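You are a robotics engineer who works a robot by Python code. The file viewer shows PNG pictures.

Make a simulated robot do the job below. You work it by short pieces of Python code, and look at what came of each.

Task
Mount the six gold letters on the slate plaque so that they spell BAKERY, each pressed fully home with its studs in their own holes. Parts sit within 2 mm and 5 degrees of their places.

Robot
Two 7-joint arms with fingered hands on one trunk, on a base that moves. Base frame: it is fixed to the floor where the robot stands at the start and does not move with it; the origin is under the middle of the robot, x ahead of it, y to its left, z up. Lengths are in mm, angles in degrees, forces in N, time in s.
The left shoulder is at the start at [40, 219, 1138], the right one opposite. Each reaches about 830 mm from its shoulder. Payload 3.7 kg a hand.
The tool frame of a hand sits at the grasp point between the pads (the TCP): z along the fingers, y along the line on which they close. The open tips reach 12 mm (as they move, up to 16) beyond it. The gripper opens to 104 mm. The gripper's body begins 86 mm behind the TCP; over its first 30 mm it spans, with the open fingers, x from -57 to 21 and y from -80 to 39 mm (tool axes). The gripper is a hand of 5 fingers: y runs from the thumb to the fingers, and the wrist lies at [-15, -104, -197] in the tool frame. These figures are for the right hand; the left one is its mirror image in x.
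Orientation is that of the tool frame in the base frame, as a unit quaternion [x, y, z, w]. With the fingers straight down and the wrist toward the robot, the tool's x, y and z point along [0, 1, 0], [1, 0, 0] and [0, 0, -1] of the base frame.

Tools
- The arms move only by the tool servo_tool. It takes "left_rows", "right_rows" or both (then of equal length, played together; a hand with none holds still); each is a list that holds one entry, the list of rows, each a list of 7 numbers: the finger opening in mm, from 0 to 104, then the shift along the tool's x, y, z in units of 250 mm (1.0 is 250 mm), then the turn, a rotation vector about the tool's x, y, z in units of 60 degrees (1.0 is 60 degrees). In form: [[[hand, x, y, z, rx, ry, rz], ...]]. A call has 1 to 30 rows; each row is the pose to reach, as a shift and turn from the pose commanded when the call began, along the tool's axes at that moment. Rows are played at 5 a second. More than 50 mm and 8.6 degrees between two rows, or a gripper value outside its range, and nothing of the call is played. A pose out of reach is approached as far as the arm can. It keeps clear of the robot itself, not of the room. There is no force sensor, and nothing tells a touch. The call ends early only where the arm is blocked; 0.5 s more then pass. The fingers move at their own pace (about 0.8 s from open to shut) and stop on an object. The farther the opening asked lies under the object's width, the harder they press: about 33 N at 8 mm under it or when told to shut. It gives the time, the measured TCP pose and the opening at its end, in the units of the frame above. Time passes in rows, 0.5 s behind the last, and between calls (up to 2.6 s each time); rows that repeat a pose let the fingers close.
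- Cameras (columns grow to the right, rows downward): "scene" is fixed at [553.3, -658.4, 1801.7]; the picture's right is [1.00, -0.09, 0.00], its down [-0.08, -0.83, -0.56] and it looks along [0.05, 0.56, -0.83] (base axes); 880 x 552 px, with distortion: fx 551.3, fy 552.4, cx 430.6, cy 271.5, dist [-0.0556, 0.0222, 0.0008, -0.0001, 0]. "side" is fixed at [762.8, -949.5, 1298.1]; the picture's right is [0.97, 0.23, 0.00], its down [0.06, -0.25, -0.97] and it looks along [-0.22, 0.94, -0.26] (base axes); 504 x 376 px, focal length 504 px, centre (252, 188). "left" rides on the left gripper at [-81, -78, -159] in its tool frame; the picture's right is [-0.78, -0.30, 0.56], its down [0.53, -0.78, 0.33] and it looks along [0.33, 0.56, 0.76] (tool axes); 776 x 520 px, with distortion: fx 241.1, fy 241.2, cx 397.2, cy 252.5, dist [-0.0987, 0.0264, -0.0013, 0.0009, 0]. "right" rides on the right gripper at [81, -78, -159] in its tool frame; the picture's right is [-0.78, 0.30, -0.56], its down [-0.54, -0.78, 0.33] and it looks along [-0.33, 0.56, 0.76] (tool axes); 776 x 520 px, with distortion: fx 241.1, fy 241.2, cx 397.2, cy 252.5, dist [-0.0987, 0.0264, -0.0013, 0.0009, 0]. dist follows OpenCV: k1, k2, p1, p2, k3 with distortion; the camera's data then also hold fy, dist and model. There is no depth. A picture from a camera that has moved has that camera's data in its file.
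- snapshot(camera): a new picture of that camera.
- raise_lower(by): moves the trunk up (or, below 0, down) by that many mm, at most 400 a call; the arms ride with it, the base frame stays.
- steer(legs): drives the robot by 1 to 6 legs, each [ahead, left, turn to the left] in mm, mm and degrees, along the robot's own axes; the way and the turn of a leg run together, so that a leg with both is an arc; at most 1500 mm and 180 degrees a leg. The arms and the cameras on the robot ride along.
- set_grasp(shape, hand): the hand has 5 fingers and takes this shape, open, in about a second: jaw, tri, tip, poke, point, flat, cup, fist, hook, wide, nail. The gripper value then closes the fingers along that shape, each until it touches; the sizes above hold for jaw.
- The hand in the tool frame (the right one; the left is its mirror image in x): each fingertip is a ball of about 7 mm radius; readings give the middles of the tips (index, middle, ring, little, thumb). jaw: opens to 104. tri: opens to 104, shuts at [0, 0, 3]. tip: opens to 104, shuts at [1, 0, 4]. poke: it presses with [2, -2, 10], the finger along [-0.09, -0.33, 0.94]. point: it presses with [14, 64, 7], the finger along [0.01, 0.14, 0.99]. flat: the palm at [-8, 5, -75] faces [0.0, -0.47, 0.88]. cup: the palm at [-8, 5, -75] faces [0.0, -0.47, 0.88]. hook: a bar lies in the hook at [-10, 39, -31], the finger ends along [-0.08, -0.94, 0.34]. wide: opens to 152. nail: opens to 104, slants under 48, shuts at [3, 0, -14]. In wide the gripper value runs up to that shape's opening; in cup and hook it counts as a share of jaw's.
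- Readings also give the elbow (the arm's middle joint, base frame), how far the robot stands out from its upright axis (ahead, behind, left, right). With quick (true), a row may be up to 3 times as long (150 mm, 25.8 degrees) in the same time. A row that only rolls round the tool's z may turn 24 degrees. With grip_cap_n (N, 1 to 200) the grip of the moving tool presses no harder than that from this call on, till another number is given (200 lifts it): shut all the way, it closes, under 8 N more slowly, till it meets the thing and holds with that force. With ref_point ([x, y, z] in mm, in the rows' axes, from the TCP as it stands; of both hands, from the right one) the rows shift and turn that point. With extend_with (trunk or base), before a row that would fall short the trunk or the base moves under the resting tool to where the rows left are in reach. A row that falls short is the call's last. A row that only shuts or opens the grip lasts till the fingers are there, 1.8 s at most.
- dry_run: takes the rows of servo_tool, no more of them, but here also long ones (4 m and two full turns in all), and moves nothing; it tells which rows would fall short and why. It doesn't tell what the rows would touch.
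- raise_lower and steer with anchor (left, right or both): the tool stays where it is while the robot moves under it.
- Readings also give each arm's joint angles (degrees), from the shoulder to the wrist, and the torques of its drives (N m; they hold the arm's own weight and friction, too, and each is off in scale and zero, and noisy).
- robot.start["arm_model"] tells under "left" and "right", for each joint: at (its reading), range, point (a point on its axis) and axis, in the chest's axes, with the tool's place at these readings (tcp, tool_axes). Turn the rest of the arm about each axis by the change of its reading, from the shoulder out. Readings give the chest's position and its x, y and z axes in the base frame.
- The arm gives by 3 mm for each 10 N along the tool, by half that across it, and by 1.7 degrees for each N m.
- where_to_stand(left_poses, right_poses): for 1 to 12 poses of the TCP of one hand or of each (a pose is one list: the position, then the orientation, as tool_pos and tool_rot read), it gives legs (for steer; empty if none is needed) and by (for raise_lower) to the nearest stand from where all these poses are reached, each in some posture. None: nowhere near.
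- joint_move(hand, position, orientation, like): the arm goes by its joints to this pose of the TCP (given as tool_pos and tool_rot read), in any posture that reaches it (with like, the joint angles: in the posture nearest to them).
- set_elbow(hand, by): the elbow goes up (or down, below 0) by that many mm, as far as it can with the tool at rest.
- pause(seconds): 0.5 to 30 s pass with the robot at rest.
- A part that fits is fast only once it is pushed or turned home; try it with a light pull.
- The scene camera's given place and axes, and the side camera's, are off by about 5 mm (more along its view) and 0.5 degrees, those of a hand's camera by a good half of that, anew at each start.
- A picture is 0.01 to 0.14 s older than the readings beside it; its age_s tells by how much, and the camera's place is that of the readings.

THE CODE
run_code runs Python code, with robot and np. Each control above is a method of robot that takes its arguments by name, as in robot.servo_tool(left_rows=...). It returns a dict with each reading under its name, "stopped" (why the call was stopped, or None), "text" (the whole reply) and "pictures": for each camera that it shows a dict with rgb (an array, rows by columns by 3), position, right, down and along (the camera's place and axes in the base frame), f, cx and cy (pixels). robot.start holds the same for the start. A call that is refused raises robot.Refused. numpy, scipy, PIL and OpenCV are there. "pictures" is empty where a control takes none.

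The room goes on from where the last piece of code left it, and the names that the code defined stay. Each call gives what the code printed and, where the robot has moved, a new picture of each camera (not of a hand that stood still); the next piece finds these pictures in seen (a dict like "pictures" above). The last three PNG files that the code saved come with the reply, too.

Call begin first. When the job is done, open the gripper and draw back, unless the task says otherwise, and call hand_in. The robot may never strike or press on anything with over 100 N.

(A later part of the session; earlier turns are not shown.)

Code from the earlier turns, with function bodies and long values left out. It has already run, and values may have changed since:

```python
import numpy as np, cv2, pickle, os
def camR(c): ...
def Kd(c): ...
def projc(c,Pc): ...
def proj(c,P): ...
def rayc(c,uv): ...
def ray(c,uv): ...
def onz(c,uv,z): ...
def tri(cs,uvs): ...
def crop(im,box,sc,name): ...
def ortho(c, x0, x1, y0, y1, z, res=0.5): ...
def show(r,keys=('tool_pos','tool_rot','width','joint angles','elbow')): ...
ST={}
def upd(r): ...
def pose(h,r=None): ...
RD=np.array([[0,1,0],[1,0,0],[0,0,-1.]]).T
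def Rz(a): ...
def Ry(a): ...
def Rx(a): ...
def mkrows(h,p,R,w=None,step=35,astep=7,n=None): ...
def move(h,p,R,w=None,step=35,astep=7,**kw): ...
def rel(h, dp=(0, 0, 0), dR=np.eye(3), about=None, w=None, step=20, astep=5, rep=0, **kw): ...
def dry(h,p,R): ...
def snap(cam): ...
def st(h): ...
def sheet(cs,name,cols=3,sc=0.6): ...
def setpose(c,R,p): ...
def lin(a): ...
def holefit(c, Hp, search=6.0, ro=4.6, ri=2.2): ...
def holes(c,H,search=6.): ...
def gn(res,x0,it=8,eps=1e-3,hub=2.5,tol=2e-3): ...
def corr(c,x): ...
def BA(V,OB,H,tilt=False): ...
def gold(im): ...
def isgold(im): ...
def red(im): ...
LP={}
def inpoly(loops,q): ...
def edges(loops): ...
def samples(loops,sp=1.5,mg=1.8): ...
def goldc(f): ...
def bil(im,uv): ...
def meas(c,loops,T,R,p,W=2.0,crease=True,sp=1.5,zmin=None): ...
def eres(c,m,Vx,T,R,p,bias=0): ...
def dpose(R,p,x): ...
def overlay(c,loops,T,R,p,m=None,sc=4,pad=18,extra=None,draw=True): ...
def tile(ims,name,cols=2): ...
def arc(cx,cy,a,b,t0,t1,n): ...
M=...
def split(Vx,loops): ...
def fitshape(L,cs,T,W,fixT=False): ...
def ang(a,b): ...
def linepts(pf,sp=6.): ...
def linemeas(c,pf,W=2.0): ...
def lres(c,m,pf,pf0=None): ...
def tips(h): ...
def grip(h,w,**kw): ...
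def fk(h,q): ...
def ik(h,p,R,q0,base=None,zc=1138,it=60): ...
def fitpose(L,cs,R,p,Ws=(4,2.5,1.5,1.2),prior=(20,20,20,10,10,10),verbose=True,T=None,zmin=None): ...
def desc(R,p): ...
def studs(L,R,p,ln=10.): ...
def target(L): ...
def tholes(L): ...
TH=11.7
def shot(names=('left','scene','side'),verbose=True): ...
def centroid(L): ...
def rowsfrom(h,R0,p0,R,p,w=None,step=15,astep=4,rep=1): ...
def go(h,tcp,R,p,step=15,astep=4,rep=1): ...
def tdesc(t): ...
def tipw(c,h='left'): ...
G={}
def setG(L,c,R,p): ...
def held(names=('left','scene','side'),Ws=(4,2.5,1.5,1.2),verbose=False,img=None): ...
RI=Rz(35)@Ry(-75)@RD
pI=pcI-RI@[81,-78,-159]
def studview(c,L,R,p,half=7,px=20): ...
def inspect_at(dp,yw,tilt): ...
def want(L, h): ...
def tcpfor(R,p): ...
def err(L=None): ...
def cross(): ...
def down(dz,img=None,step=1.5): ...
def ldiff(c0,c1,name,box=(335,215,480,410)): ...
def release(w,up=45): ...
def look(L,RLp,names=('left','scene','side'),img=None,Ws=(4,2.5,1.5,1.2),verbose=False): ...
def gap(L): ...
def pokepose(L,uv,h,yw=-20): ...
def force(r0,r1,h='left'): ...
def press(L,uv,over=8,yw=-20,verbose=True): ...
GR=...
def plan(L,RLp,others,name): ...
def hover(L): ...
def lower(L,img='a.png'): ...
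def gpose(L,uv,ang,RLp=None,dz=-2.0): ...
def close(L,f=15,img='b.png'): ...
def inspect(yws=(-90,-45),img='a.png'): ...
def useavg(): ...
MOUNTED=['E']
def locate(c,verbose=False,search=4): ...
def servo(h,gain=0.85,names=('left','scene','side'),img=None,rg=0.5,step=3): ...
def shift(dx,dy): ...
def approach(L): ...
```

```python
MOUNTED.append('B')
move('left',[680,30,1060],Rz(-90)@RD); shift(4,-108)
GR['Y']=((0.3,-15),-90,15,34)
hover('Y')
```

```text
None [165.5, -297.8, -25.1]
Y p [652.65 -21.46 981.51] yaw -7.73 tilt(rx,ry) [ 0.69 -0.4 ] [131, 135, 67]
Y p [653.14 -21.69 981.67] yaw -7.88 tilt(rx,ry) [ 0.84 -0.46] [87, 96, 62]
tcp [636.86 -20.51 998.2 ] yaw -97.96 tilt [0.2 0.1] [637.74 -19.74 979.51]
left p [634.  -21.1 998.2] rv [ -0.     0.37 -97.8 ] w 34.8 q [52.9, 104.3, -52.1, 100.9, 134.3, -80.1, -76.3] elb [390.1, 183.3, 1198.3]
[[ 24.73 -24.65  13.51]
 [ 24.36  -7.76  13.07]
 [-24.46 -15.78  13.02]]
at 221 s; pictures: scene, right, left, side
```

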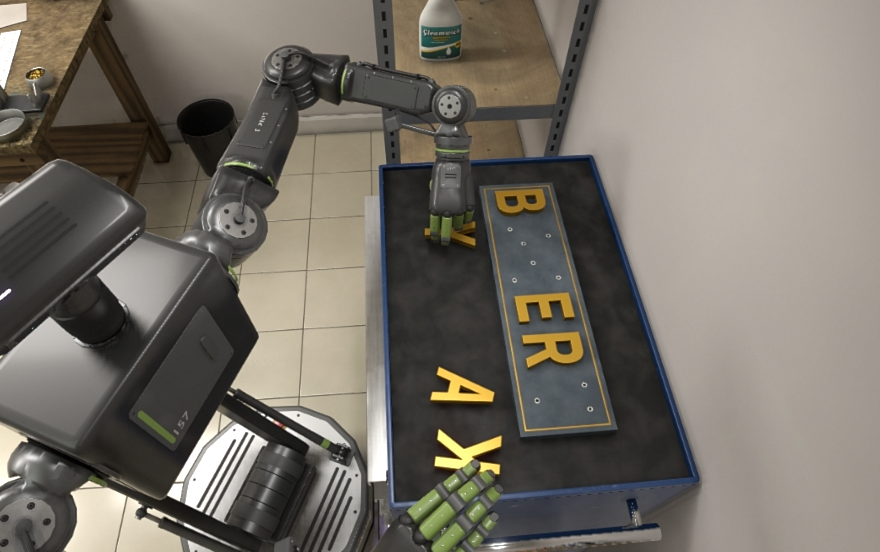

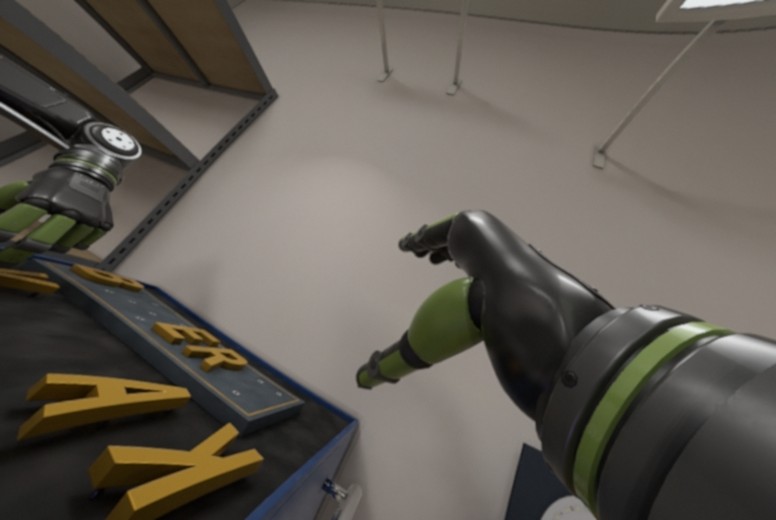

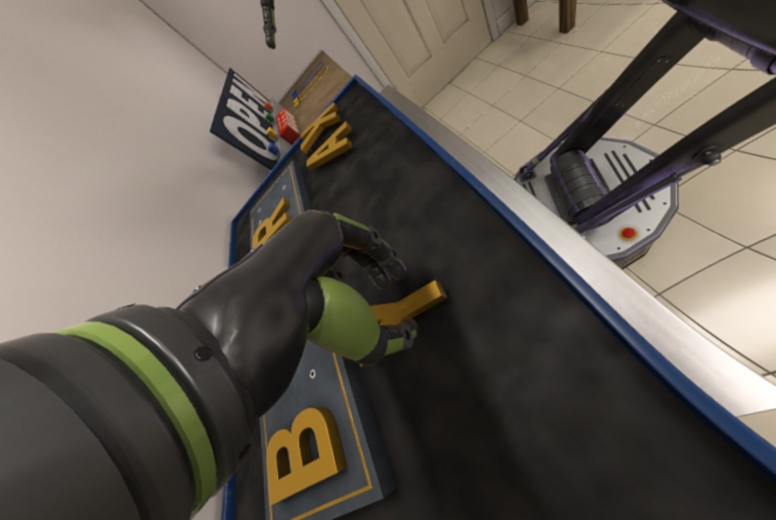

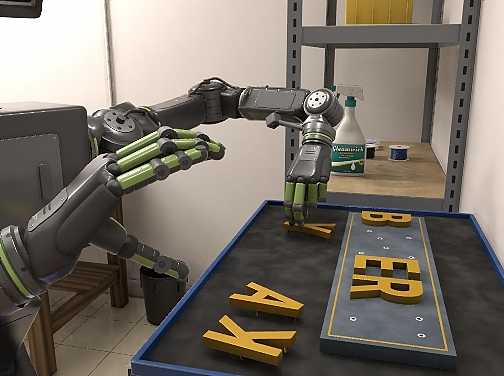

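```python
lower('Y'); close('Y',f=18)
rel('left',[0,0,30],step=5,rep=1); held(img='a.png',Ws=(7,4,2.5,1.5,1.2))
```

```text
Y p [652.86 -21.54 981.82] yaw -7.78 tilt(rx,ry) [0.52 0.04] [97, 69, 41]
tcp [638.46 -20.93 978.99] yaw -97.94 tilt [ 0.14 -0.27] [638.24 -19.93 979.67]
[[ 25.26 -22.78  -6.26]
 [ 24.91  -5.88  -6.46]
 [-23.91 -13.85  -6.29]]
width 8.6
Y p [653.4  -20.8  982.15] yaw -9.30 tilt(rx,ry) [ 1.44 -1.03] [88, 45, 49]
[[ 11.09 -23.33  -6.34]
 [ 11.54  -5.11  -5.21]
 [-12.09 -15.36  -7.01]]
Y p [ 653.9   -20.54 1012.61] yaw -8.98 tilt(rx,ry) [ 2.62 -0.49] | in hand moved [ 0.08 -0.47 -0.7 ] [ 1.16 -0.01  0.25] n [88, 87, 54] holes 4
at 227 s; pictures: scene, left, side, b.png, a.png
```

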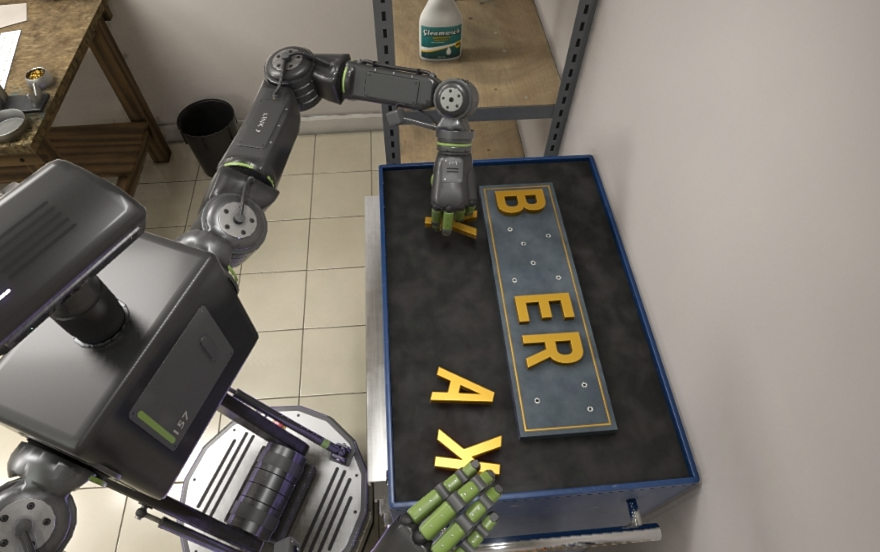

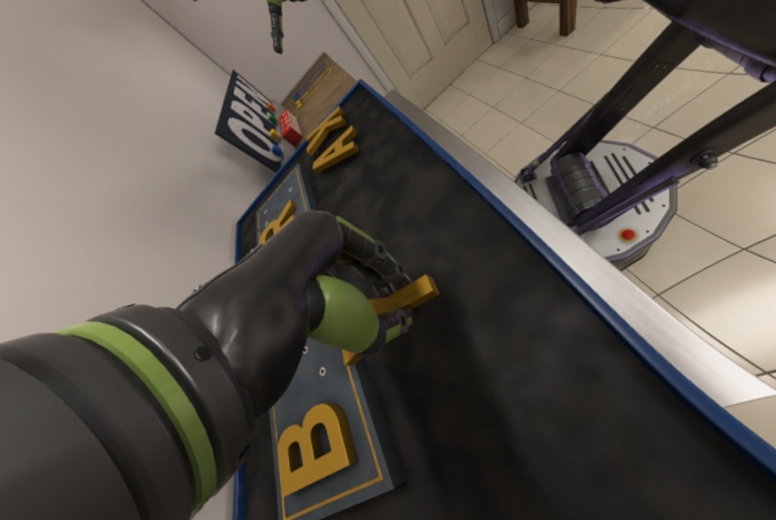

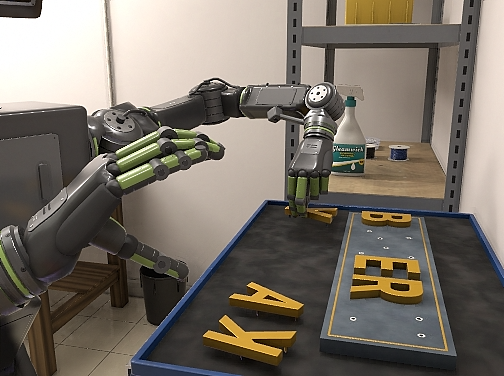

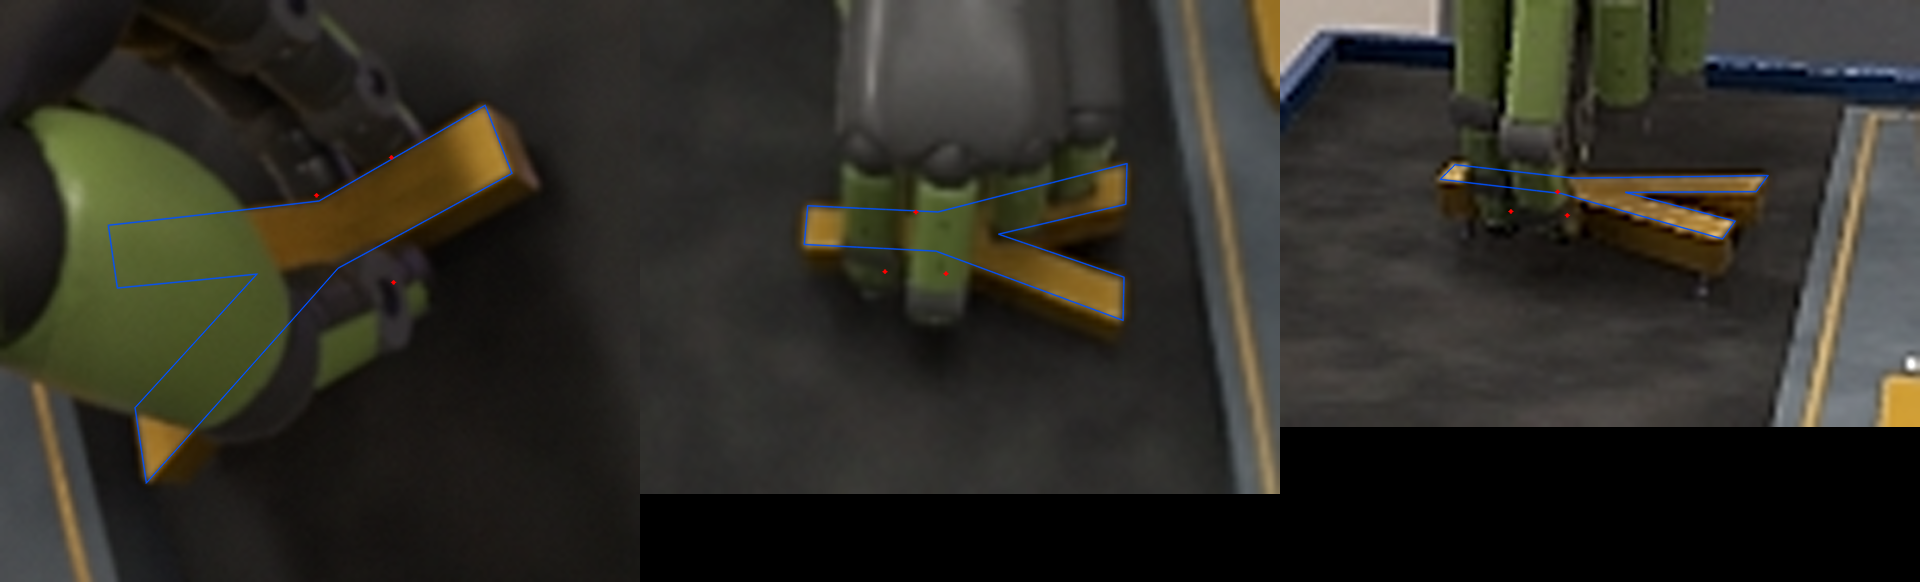

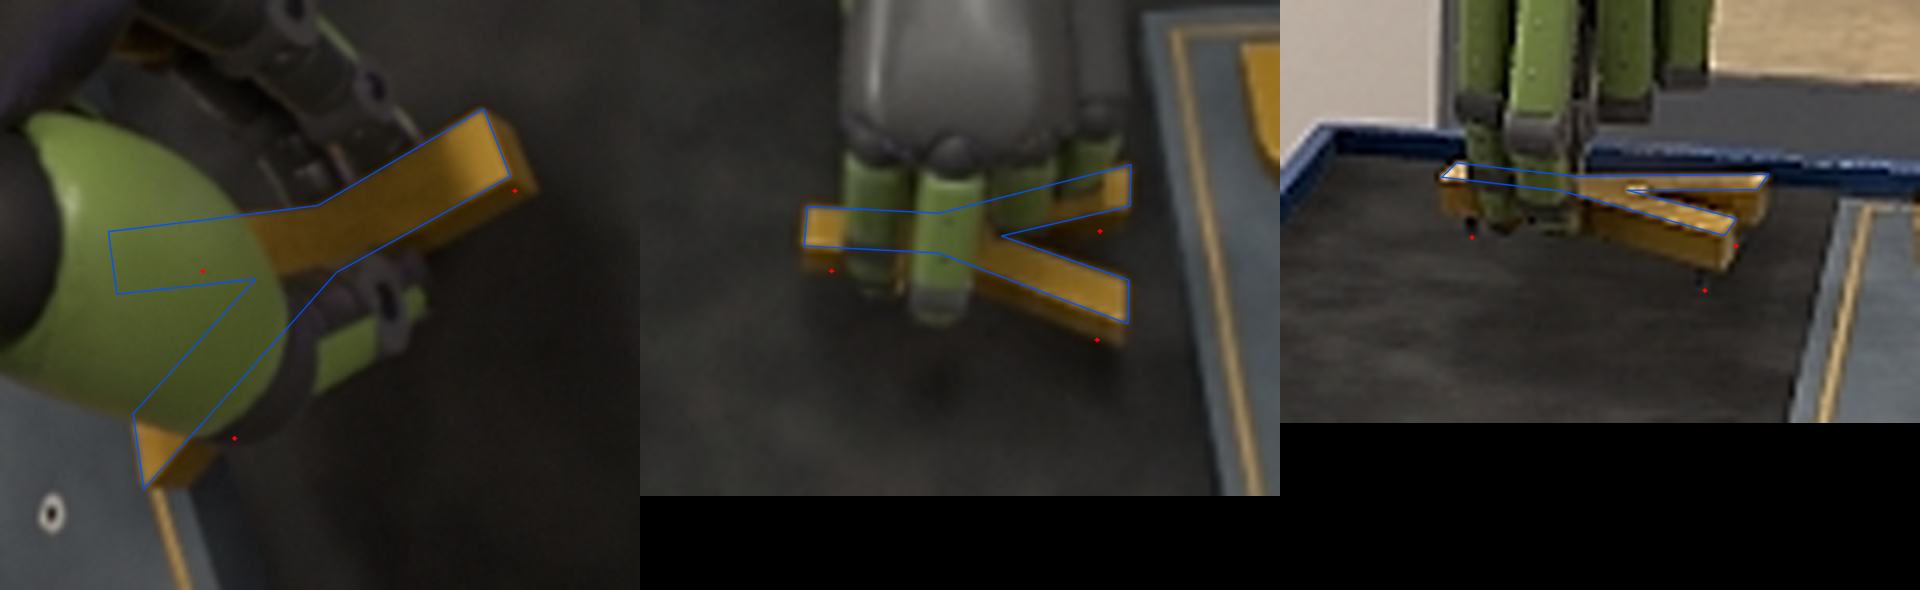

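```python
inspect()
```

```text
Y p [ 638.3  -300.77 1166.39] yaw -1.77 tilt(rx,ry) [-14.05  11.47] | in hand moved [-0.08 -0.01 -0.28] [-0.86  0.31  1.27] n [69, 77, 61] holes 3
Y p [ 637.06 -298.15 1168.11] yaw 44.72 tilt(rx,ry) [-14.03  12.74] | in hand moved [-0.55  0.6   0.68] [ 0.03 -0.08  0.04] n [82, 77, 31, 13] holes 4
at 240 s; pictures: scene, right, left, side, a.png
```

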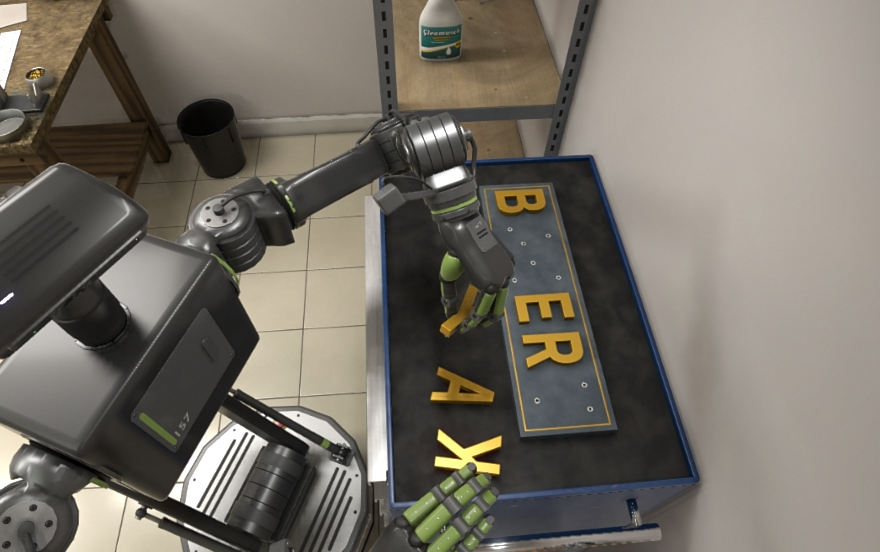

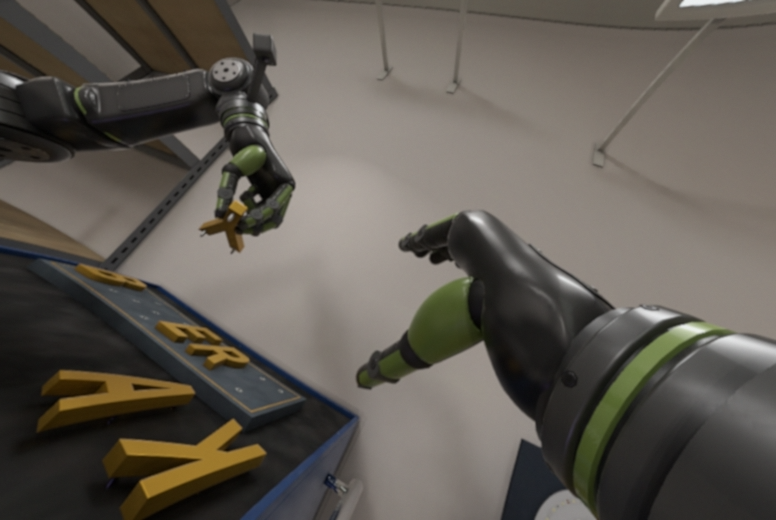

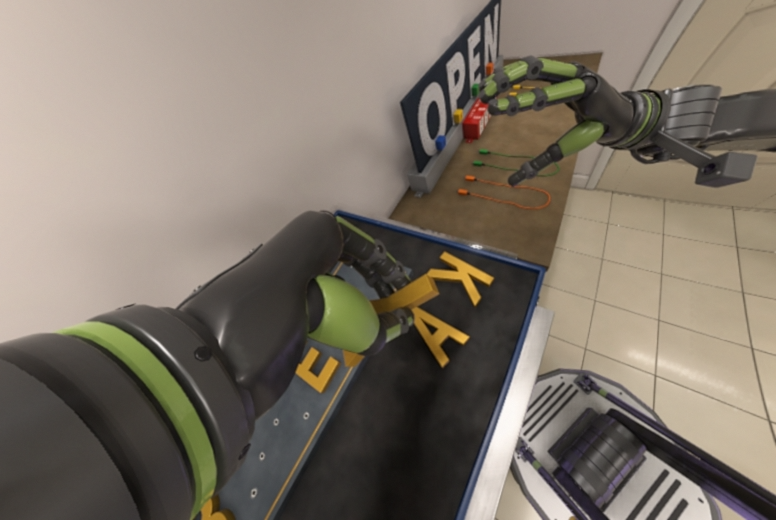

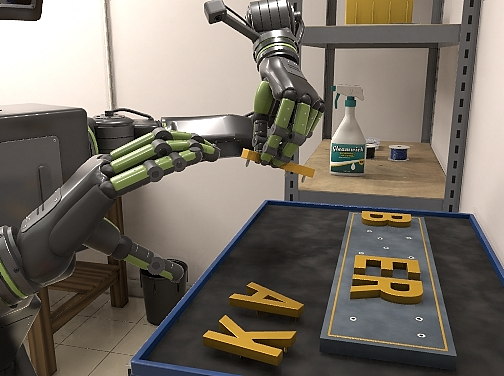

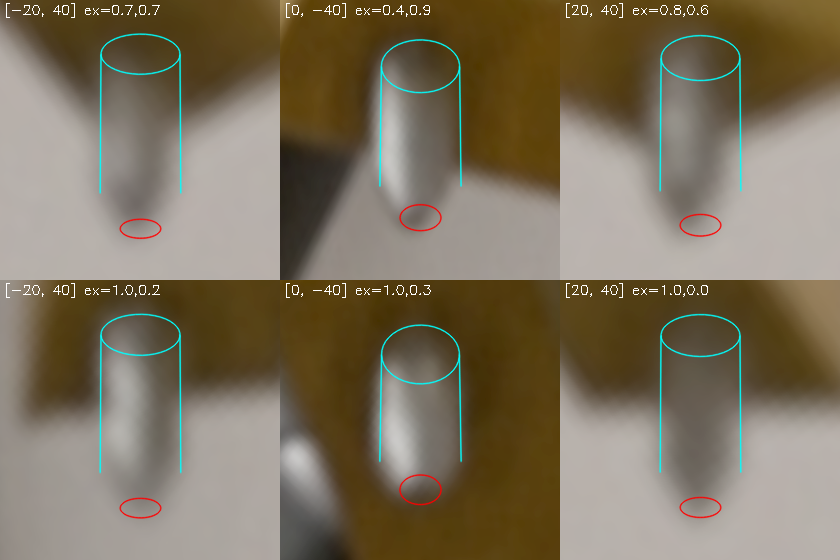

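```python
approach('Y')
```

```text
OFF left 4.020692520861706 0.24126061025216375 turn about the tool's z of: [50.0, -190.0]
trunk travel left (down, up): [-381.0, 91.0]
robot x, y, heading: [165.5, -297.6, -25.1]
stands out: [645.0, 355.0, 473.0, 522.0]
chest position: [168.2, -299.9, 1143.2]
chest axes: [[0.9048, -0.4258, -0.0028], [0.4258, 0.9048, 0.0], [0.0025, -0.0012, 1.0]]
 loc left holes 2 lines 4 letters [('E', 29), ('R', 92)] dx [ 1.61 -1.13  0.48 -0.07 -0.    0.07  0.11] sd [0.11 0.13 0.17]
 fit Y [('left', 75, 0.18, [0.0, 0.0, 0.1]), ('scene', 14, 0.1, [-0.0, 0.01, -0.03]), ('side', 57, 0.25, [0.01, -0.0, 0.04])] sd [0.07 0.05 0.07 0.21 0.09 0.07]
Y p [ 790.51 -366.03 1048.32] yaw -2.57 tilt(rx,ry) [1.12 1.01] | in hand moved [ 0.87 -0.87 -0.48] [ 1.01  0.96 -1.52] n [75, 14, 57] holes 2
left p [ 774.2 -366.2 1045.8] rv [ -1.71  -0.45 -91.02] w 8.3 q [80.6, 36.8, -50.9, 69.6, 93.7, -87.4, -35.2] elb [606.0, -67.1, 1111.0]
Y p [ 791.2  -362.94 1027.54] yaw -1.32 tilt(rx,ry) [1.17 0.38] | in hand moved [-0.27  0.05  0.16] [ 0.98 -0.05  0.44] n [92, 17, 64] holes 2
   stud tips - holes [[0.27, 1.74, 26.05], [0.35, 1.99, 26.21], [0.07, 1.84, 25.24]]
Y p [ 790.42 -365.39 1016.24] yaw -1.27 tilt(rx,ry) [0.54 0.09] | in hand moved [-0.01 -0.01  0.02] [-0.13  0.01 -0.04] n [90, 22, 61] holes 0
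   stud tips - holes [[-0.42, -0.91, 14.75], [-0.33, -0.72, 14.7], [-0.58, -0.82, 14.37]]
Y p [ 790.63 -365.38 1009.08] yaw -1.65 tilt(rx,ry) [-0.39  0.  ] | in hand moved [-0.19 -0.04 -0.03] [-0.37 -0.17 -0.27] n [86, 22, 69] holes 0
   stud tips - holes [[-0.05, -1.53, 7.34], [-0.08, -0.81, 7.46], [-0.47, -1.43, 7.61]]
Y p [ 790.09 -363.66 1006.44] yaw -1.09 tilt(rx,ry) [-0.42  0.07] | in hand moved [-0.09  0.08  0.11] [-0.1  -0.    0.03] n [86, 22, 71] holes 0
   stud tips - holes [[-0.8, 0.59, 4.64], [-0.65, 0.52, 4.87], [-0.83, 0.68, 4.94]]
Y p [ 790.02 -362.96 1004.29] yaw 0.83 tilt(rx,ry) [-0.2  -0.55] | in hand moved [-0.43  0.77 -0.09] [-0.23 -0.05  1.89] n [94, 20, 75] holes 0
   stud tips - holes [[-1.3, 2.71, 2.99], [-0.49, -0.04, 2.3], [0.0, 2.79, 3.13]]
Y p [ 790.74 -364.23 1004.09] yaw 0.44 tilt(rx,ry) [-0.47 -0.07] | in hand moved [-0.11  0.27  0.03] [-0.46 -0.18  0.66] n [97, 20, 74] holes 0
   stud tips - holes [[-0.63, 1.07, 2.36], [0.04, -1.15, 2.43], [0.41, 1.15, 2.69]]
Y p [ 790.79 -364.44 1004.03] yaw -0.03 tilt(rx,ry) [-0.19 -0.09] | in hand moved [ 0.09 -0.09 -0.17] [ 0.26  0.11 -0.05] n [91, 22, 67] holes 0
   stud tips - holes [[-0.4, 0.64, 2.41], [0.11, -0.93, 2.35], [0.31, 0.72, 2.55]]
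Y p [ 790.98 -365.07 1003.82] yaw -1.06 tilt(rx,ry) [-0.24  0.01] | in hand moved [ 0.14 -0.16 -0.09] [ 0.   -0.02 -0.36] n [88, 20, 73] holes 0
   stud tips - holes [[0.1, -0.74, 2.11], [0.26, -0.85, 2.21], [0.09, -0.65, 2.28]]
Y p [ 791.14 -364.4  1004.63] yaw -0.93 tilt(rx,ry) [-0.28 -0.09] | in hand moved [-0.03  0.02  0.07] [-0.15 -0.06 -0.01] n [95, 19, 60] holes 0
   stud tips - holes [[0.26, 0.0, 2.98], [0.46, -0.29, 2.95], [0.33, 0.09, 3.18]]
   x ['left'] p [ 791.2  -364.37 1004.69] yaw -0.67 tilt(rx,ry) [-0.92 -0.62] [[0.43, -0.03, 3.2], [0.72, -0.69, 2.64], [0.69, 0.06, 3.84]]
   x ['scene', 'side'] p [ 791.19 -364.71 1004.93] yaw -0.97 tilt(rx,ry) [-0.07  0.2 ] [[0.21, -0.25, 3.15], [0.4, -0.49, 3.46], [0.26, -0.16, 3.21]]
at 251 s; pictures: scene, left, side, a.png
```

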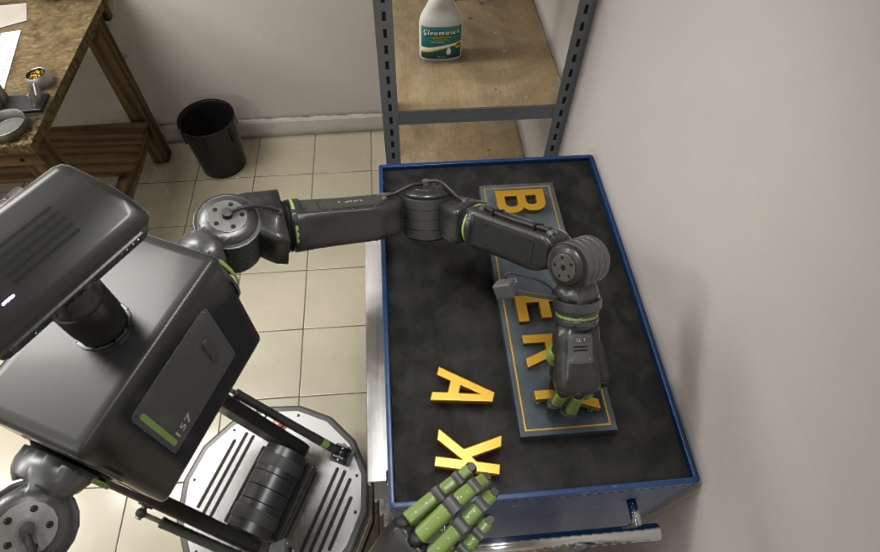

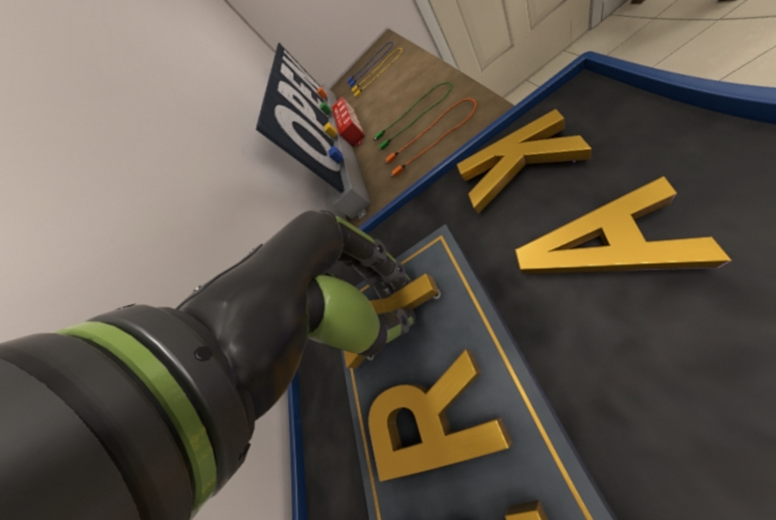

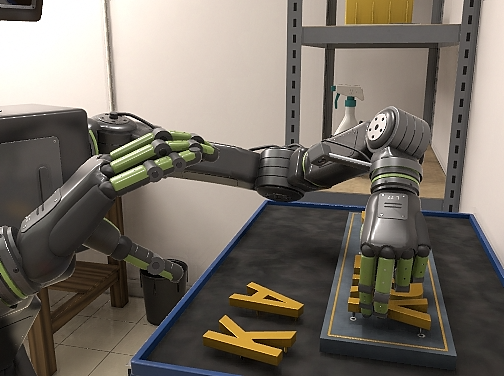

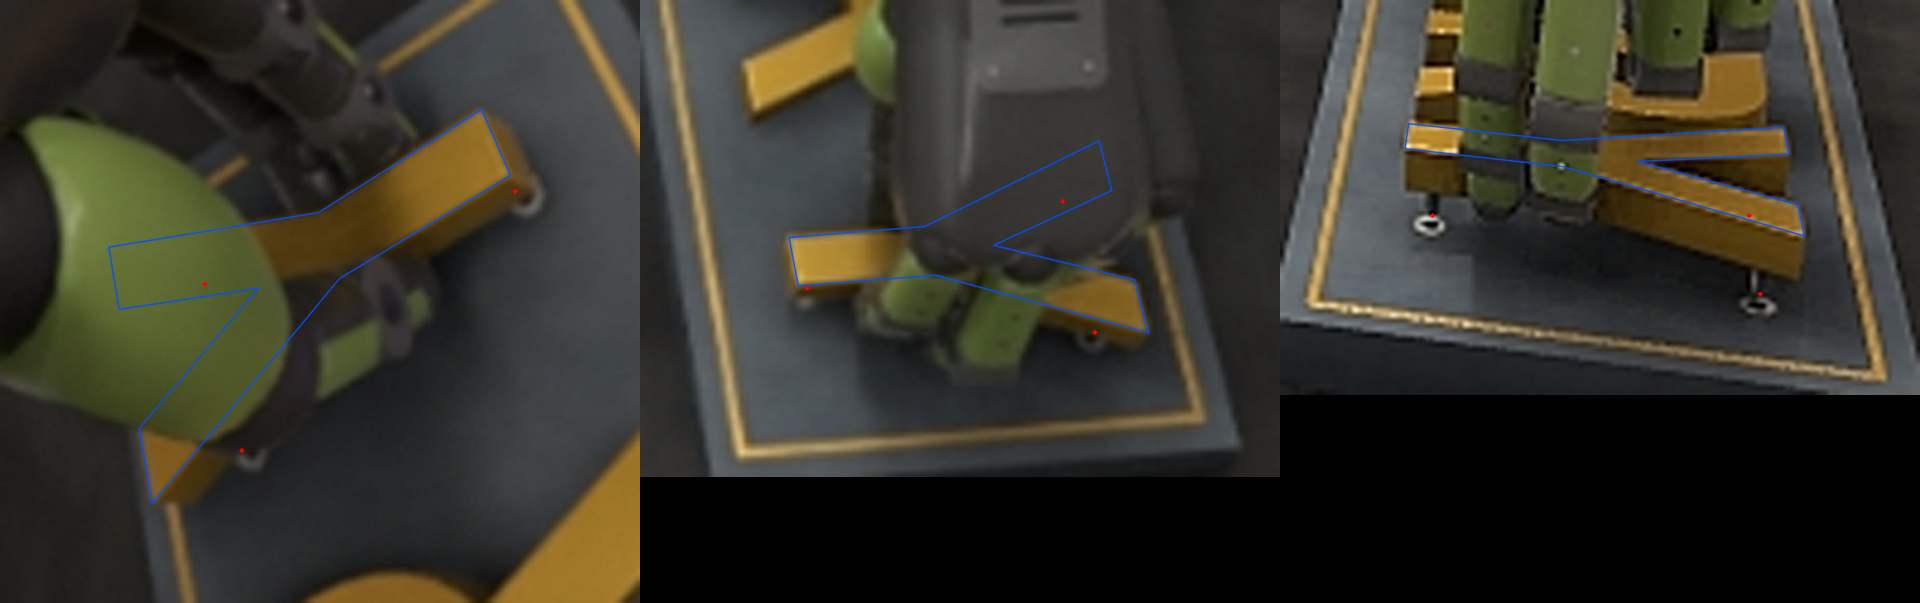

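```python
e=down(2.2)
if np.abs(e[:,:2]).max()<1.0:
    e=down(2.2)
    if np.abs(e[:,:2]).max()<1.3 and np.ptp(e[:,2])<1.5: e=down(2.5,img='a.png')
```

```text
Y p [ 790.04 -364.93 1002.25] yaw -1.03 tilt(rx,ry) [-0.32  0.07] | in hand moved [-0.04  0.05  0.09] [ 0.01  0.15 -0.05] n [90, 22, 70] holes 0
   asked -2.2 got [-1.06 -0.58 -2.46] [-0.05  0.   -0.04] tq [13.89, 0.53, 6.49, 1.91, 0.46, 0.58, 0.08]
   stud tips - holes [[-0.87, -0.61, 0.48], [-0.7, -0.77, 0.68], [-0.86, -0.52, 0.71]]
Y p [ 790.01 -364.36 1000.19] yaw -1.92 tilt(rx,ry) [-0.86 -0.58] | in hand moved [-0.25 -0.13 -0.33] [-0.58 -0.62 -1.06] n [91, 21, 69] holes 0
   asked -2.2 got [ 0.23  0.66 -1.75] [ 0.04 -0.03  0.17] tq [14.54, -0.54, 6.12, 2.26, 0.51, 0.66, -0.02]
   stud tips - holes [[-0.36, -0.88, -1.29], [-0.47, 0.22, -1.84], [-0.98, -0.77, -0.7]]
Y p [ 790.42 -363.96  996.66] yaw -1.92 tilt(rx,ry) [-1.52  0.08] | in hand moved [-0.02 -0.01 -0.21] [-0.68  0.59  0.04] n [88, 21, 73] holes 0
   asked -2.5 got [ 0.43  0.42 -3.3 ] [ 0.02  0.08 -0.04] tq [13.92, 0.46, 6.57, 1.71, 0.61, 0.54, -0.03]
   stud tips - holes [[-0.2, -0.73, -5.5], [-0.31, 0.37, -4.92], [-0.81, -0.61, -4.44]]
at 254 s; pictures: scene, left, side, a.png
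```

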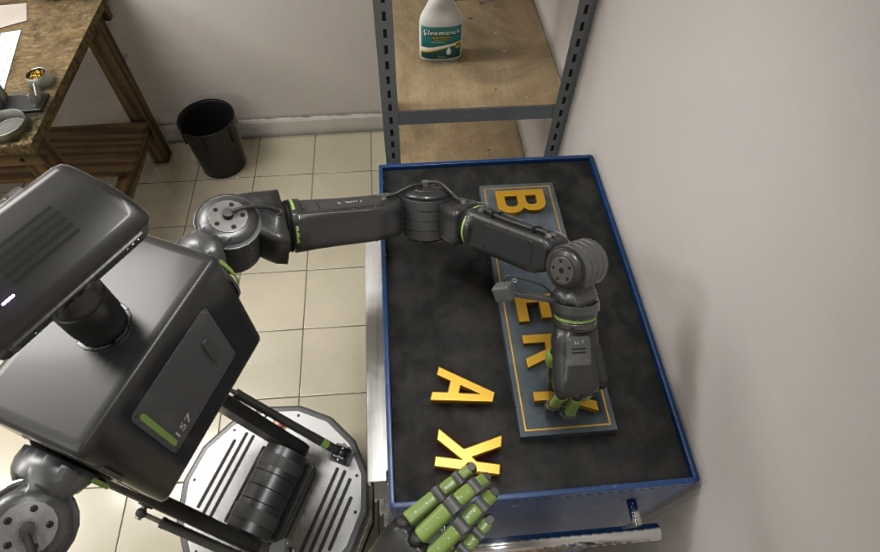

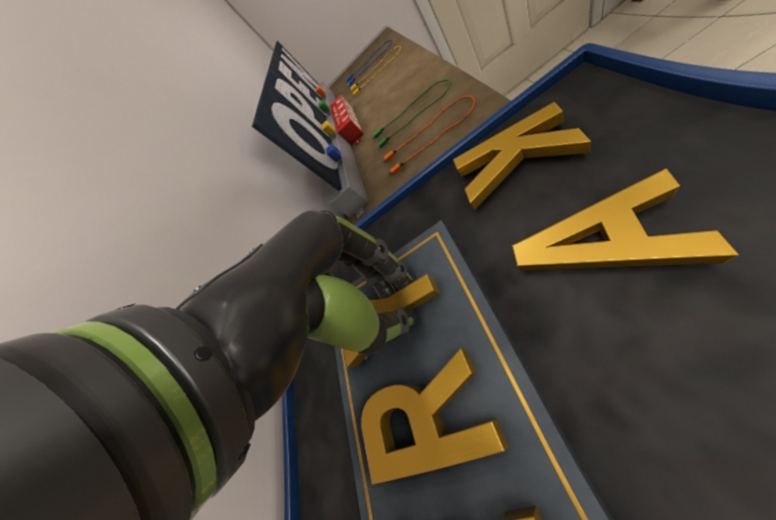

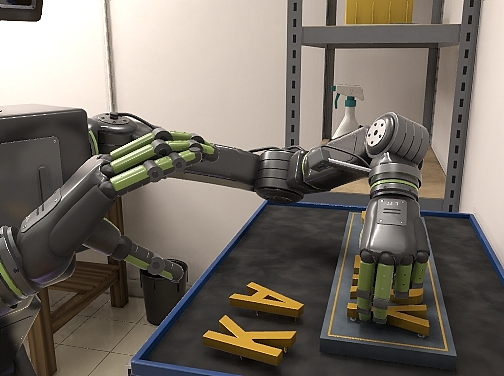

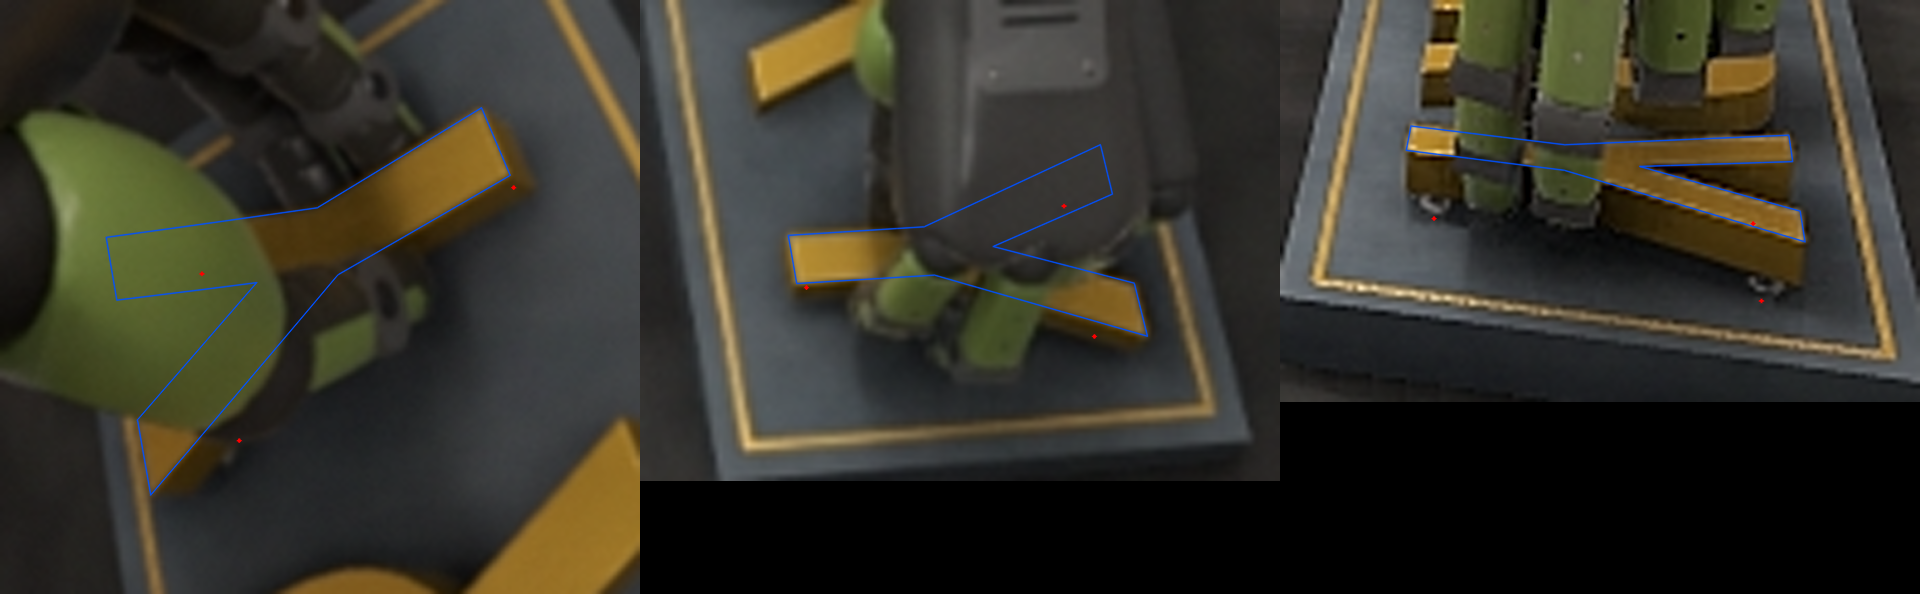

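```python
down(1.5); release(30); look('Y',(target('Y')[0],target('Y')[1]+[0,0,1]),img='a.png'); gap('Y')
```

```text
Y p [ 791.   -364.46  994.45] yaw -1.38 tilt(rx,ry) [-0.35  0.06] | in hand moved [ 0.44 -0.2  -0.13] [1.26 0.04 0.66] n [79, 17, 81] holes 0
   asked -1.5 got [ 0.14 -0.27 -2.1 ] [-0.09 -0.05 -0.12] tq [14.23, 0.06, 6.0, 1.63, 0.48, 0.59, 0.01]
   stud tips - holes [[0.2, -0.4, -7.33], [0.26, -0.06, -7.13], [-0.03, -0.31, -7.08]]
width 29.0
Y p [ 790.64 -364.7   991.52] yaw -1.38 tilt(rx,ry) [ 0.71 -0.34] [135, 24, 118]
   stud roots - holes [[-0.06, -0.36, 0.38], [-0.0, -0.02, -0.32], [-0.29, -0.27, -0.12]]
at 259 s; pictures: scene, left, side, a.png
```

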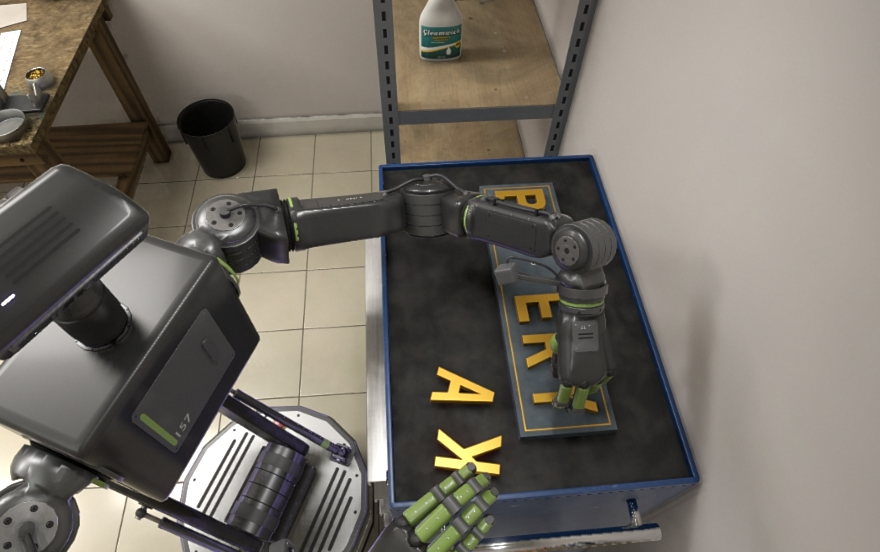

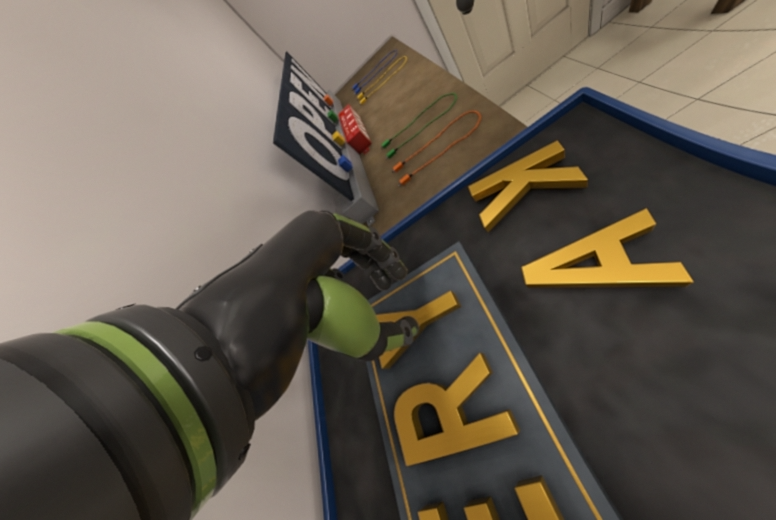

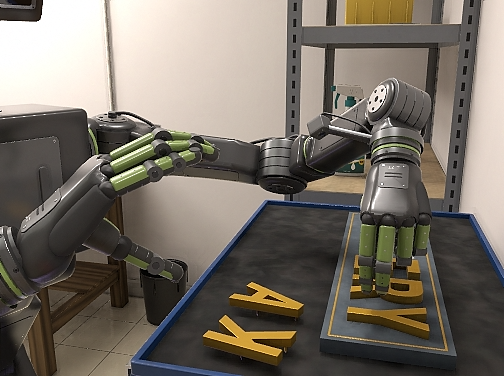

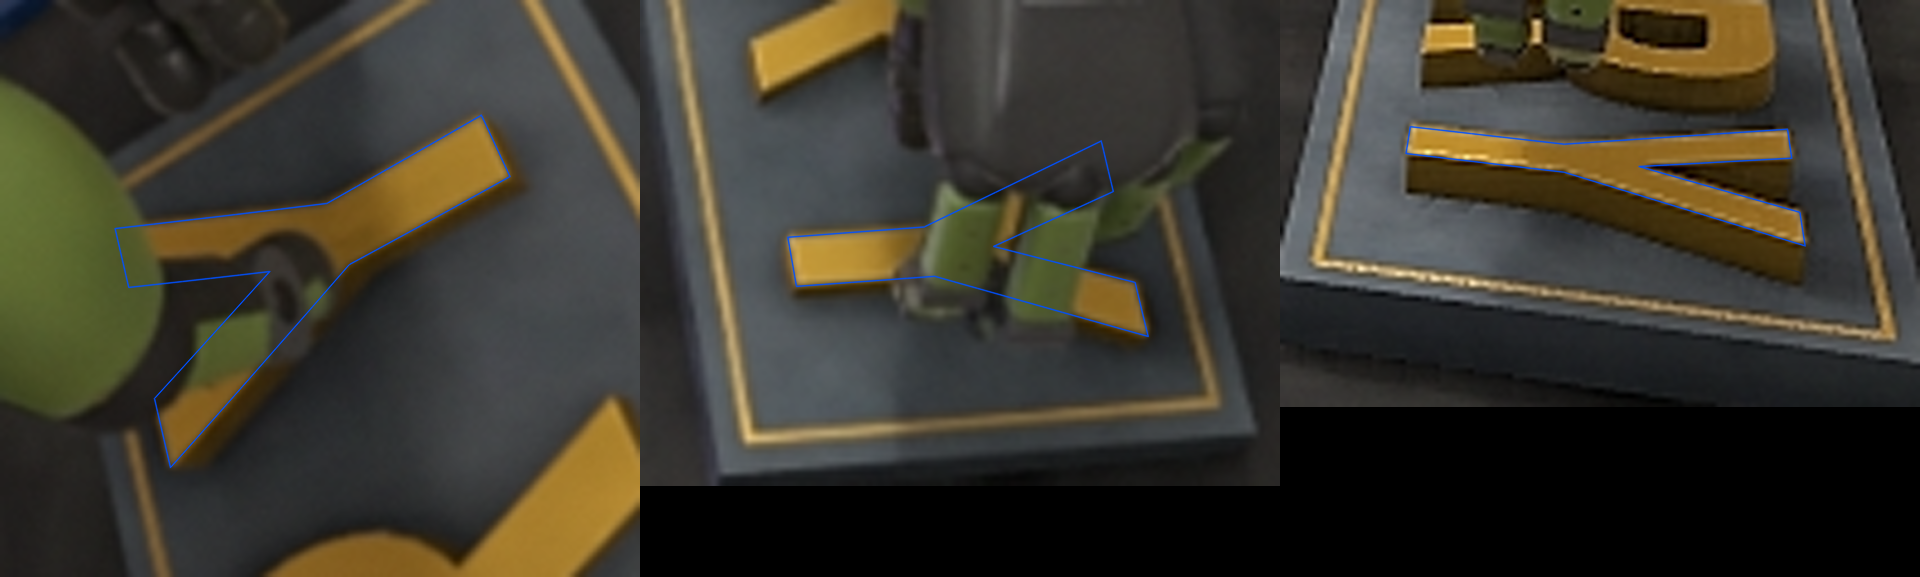

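```python
MOUNTED.append('Y')
pPark=pI+[-190,-220,25]; print(dry('right',pPark,RI)[:60]); move('right',pPark,RI)
GR['A']=((0,-7),-86,41,58)
rel('left',[0,0,20]); hover('A')
```

```text
every row is in reach
right fingertips at the last pose, as 
A p [ 638.59 -335.78  981.65] yaw -19.68 tilt(rx,ry) [-0.1  -0.18] [152, 39, 126]
A p [ 638.33 -335.9   981.71] yaw -19.61 tilt(rx,ry) [-0.17 -0.2 ] [149, 29, 87]
tcp [ 631.27 -334.47  996.44] yaw -105.68 tilt [-0.05 -0.01] [ 632.   -333.42  979.65]
left p [ 629.7 -335.1  997.2] rv [  -0.     -0.19 -105.63] w 56.2 q [66.9, 50.9, -48.7, 106.4, 100.4, -83.3, -28.9] elb [578.7, 12.1, 1073.4]
[[ 37.55 -13.2    9.95]
 [ 37.01   3.4   10.29]
 [-36.57  -9.56  12.4 ]]
at 265 s; pictures: scene, right, left, side
```

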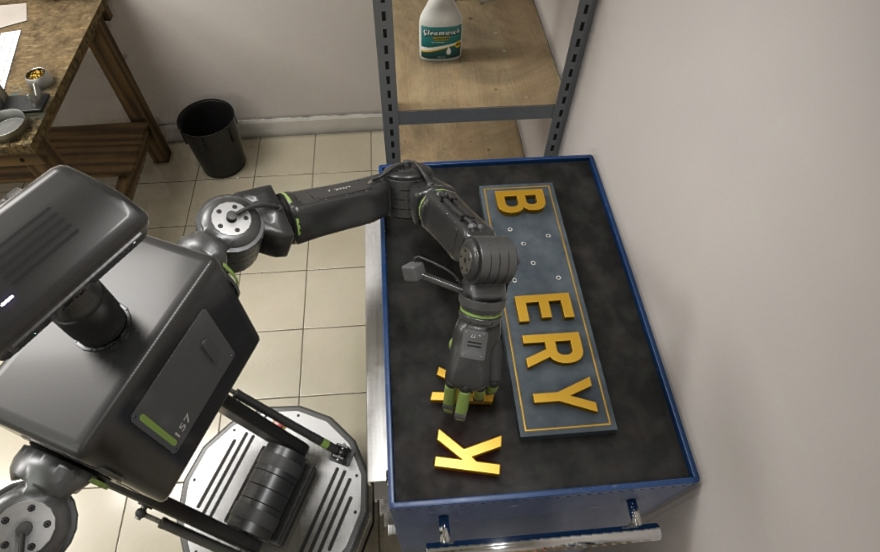

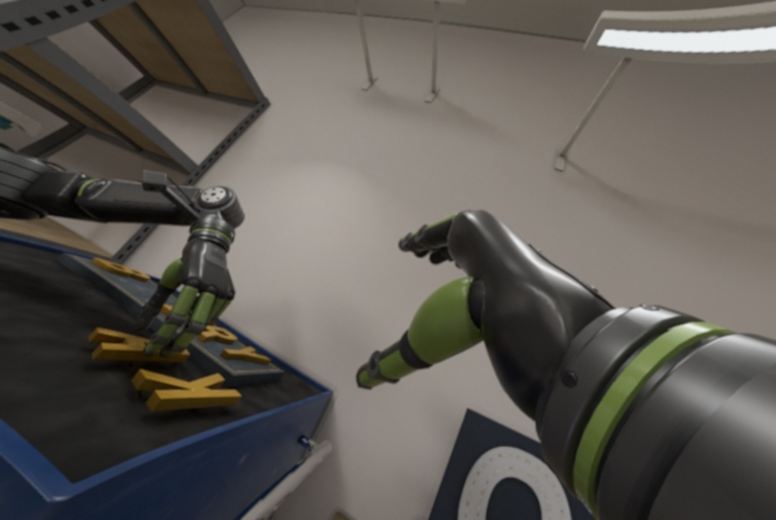

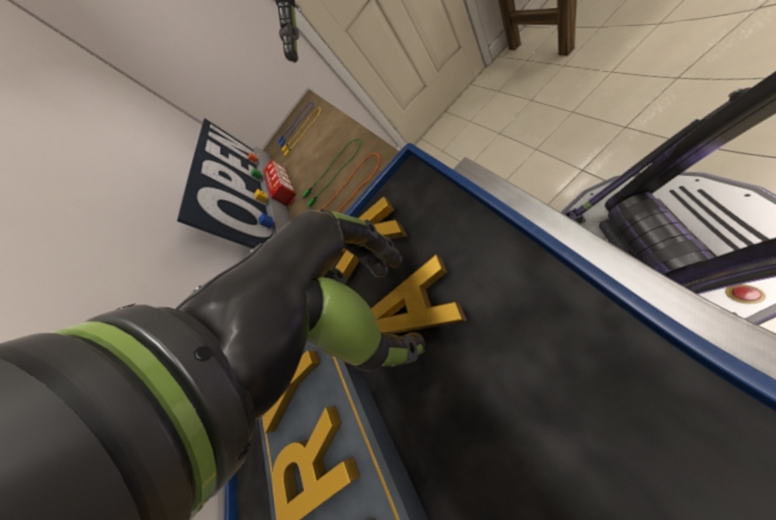

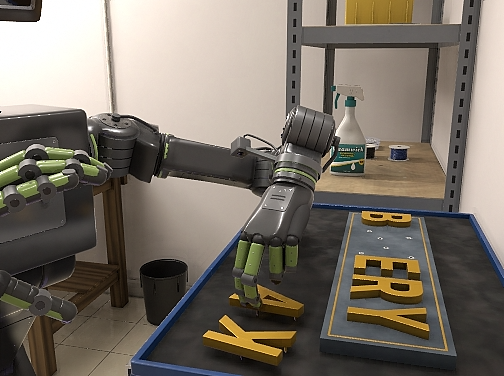

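```python
rel('left',[0,0,15]); upd(robot.set_elbow(hand='left',by=60)); st('left')
look('A',LP['A']); pg,Rg=gpose('A',*GR['A'][:2]); go('left',G['tcp'],Rg,pg+[0,0,18],step=8); look('A',LP['A'])
lower('A'); close('A',f=15)
rel('left',[0,0,30],step=5,rep=1); held(img='a.png',Ws=(7,4,2.5,1.5,1.2)); st('left')
```

```text
left p [ 630.4 -334.9 1012.1] rv [  -0.     -0.19 -105.63] w 56.2 q [86.3, 56.6, -73.3, 106.0, 110.9, -71.7, -31.9] elb [576.8, 30.0, 1138.5]
A p [ 638.77 -335.93  981.67] yaw -19.72 tilt(rx,ry) [-0.21 -0.09] [155, 31, 101]
A p [ 638.92 -335.84  981.64] yaw -19.66 tilt(rx,ry) [-0.4 -0.1] [163, 28, 92]
A p [ 638.8  -335.9   981.67] yaw -19.72 tilt(rx,ry) [-0.47 -0.07] [133, 23, 78]
tcp [ 632.28 -333.97  979.07] yaw -105.65 tilt [-0.11 -0.01] [ 632.33 -333.49  979.64]
[[ 36.86 -12.84  -7.56]
 [ 36.28   3.76  -7.2 ]
 [-37.26  -9.38  -4.76]]
width 34.2
A p [ 637.53 -336.71  982.17] yaw -18.51 tilt(rx,ry) [-0.23 -1.03] [156, 26, 72]
[[ 25.03 -13.95  -6.25]
 [ 20.46   3.44  -6.56]
 [-26.65  -7.51  -6.07]]
A p [ 638.16 -336.41 1011.72] yaw -18.81 tilt(rx,ry) [1.03 0.13] | in hand moved [-0.31  0.28  0.24] [ 1.18  1.27 -0.25] n [164, 24, 60] holes 0
left p [ 629.3 -333.  1008.8] rv [  -0.     -0.19 -105.63] w 33.4 q [86.9, 56.7, -74.2, 106.0, 111.2, -71.2, -32.3] elb [574.4, 30.8, 1137.9]
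at 274 s; pictures: scene, left, side, b.png, a.png
```

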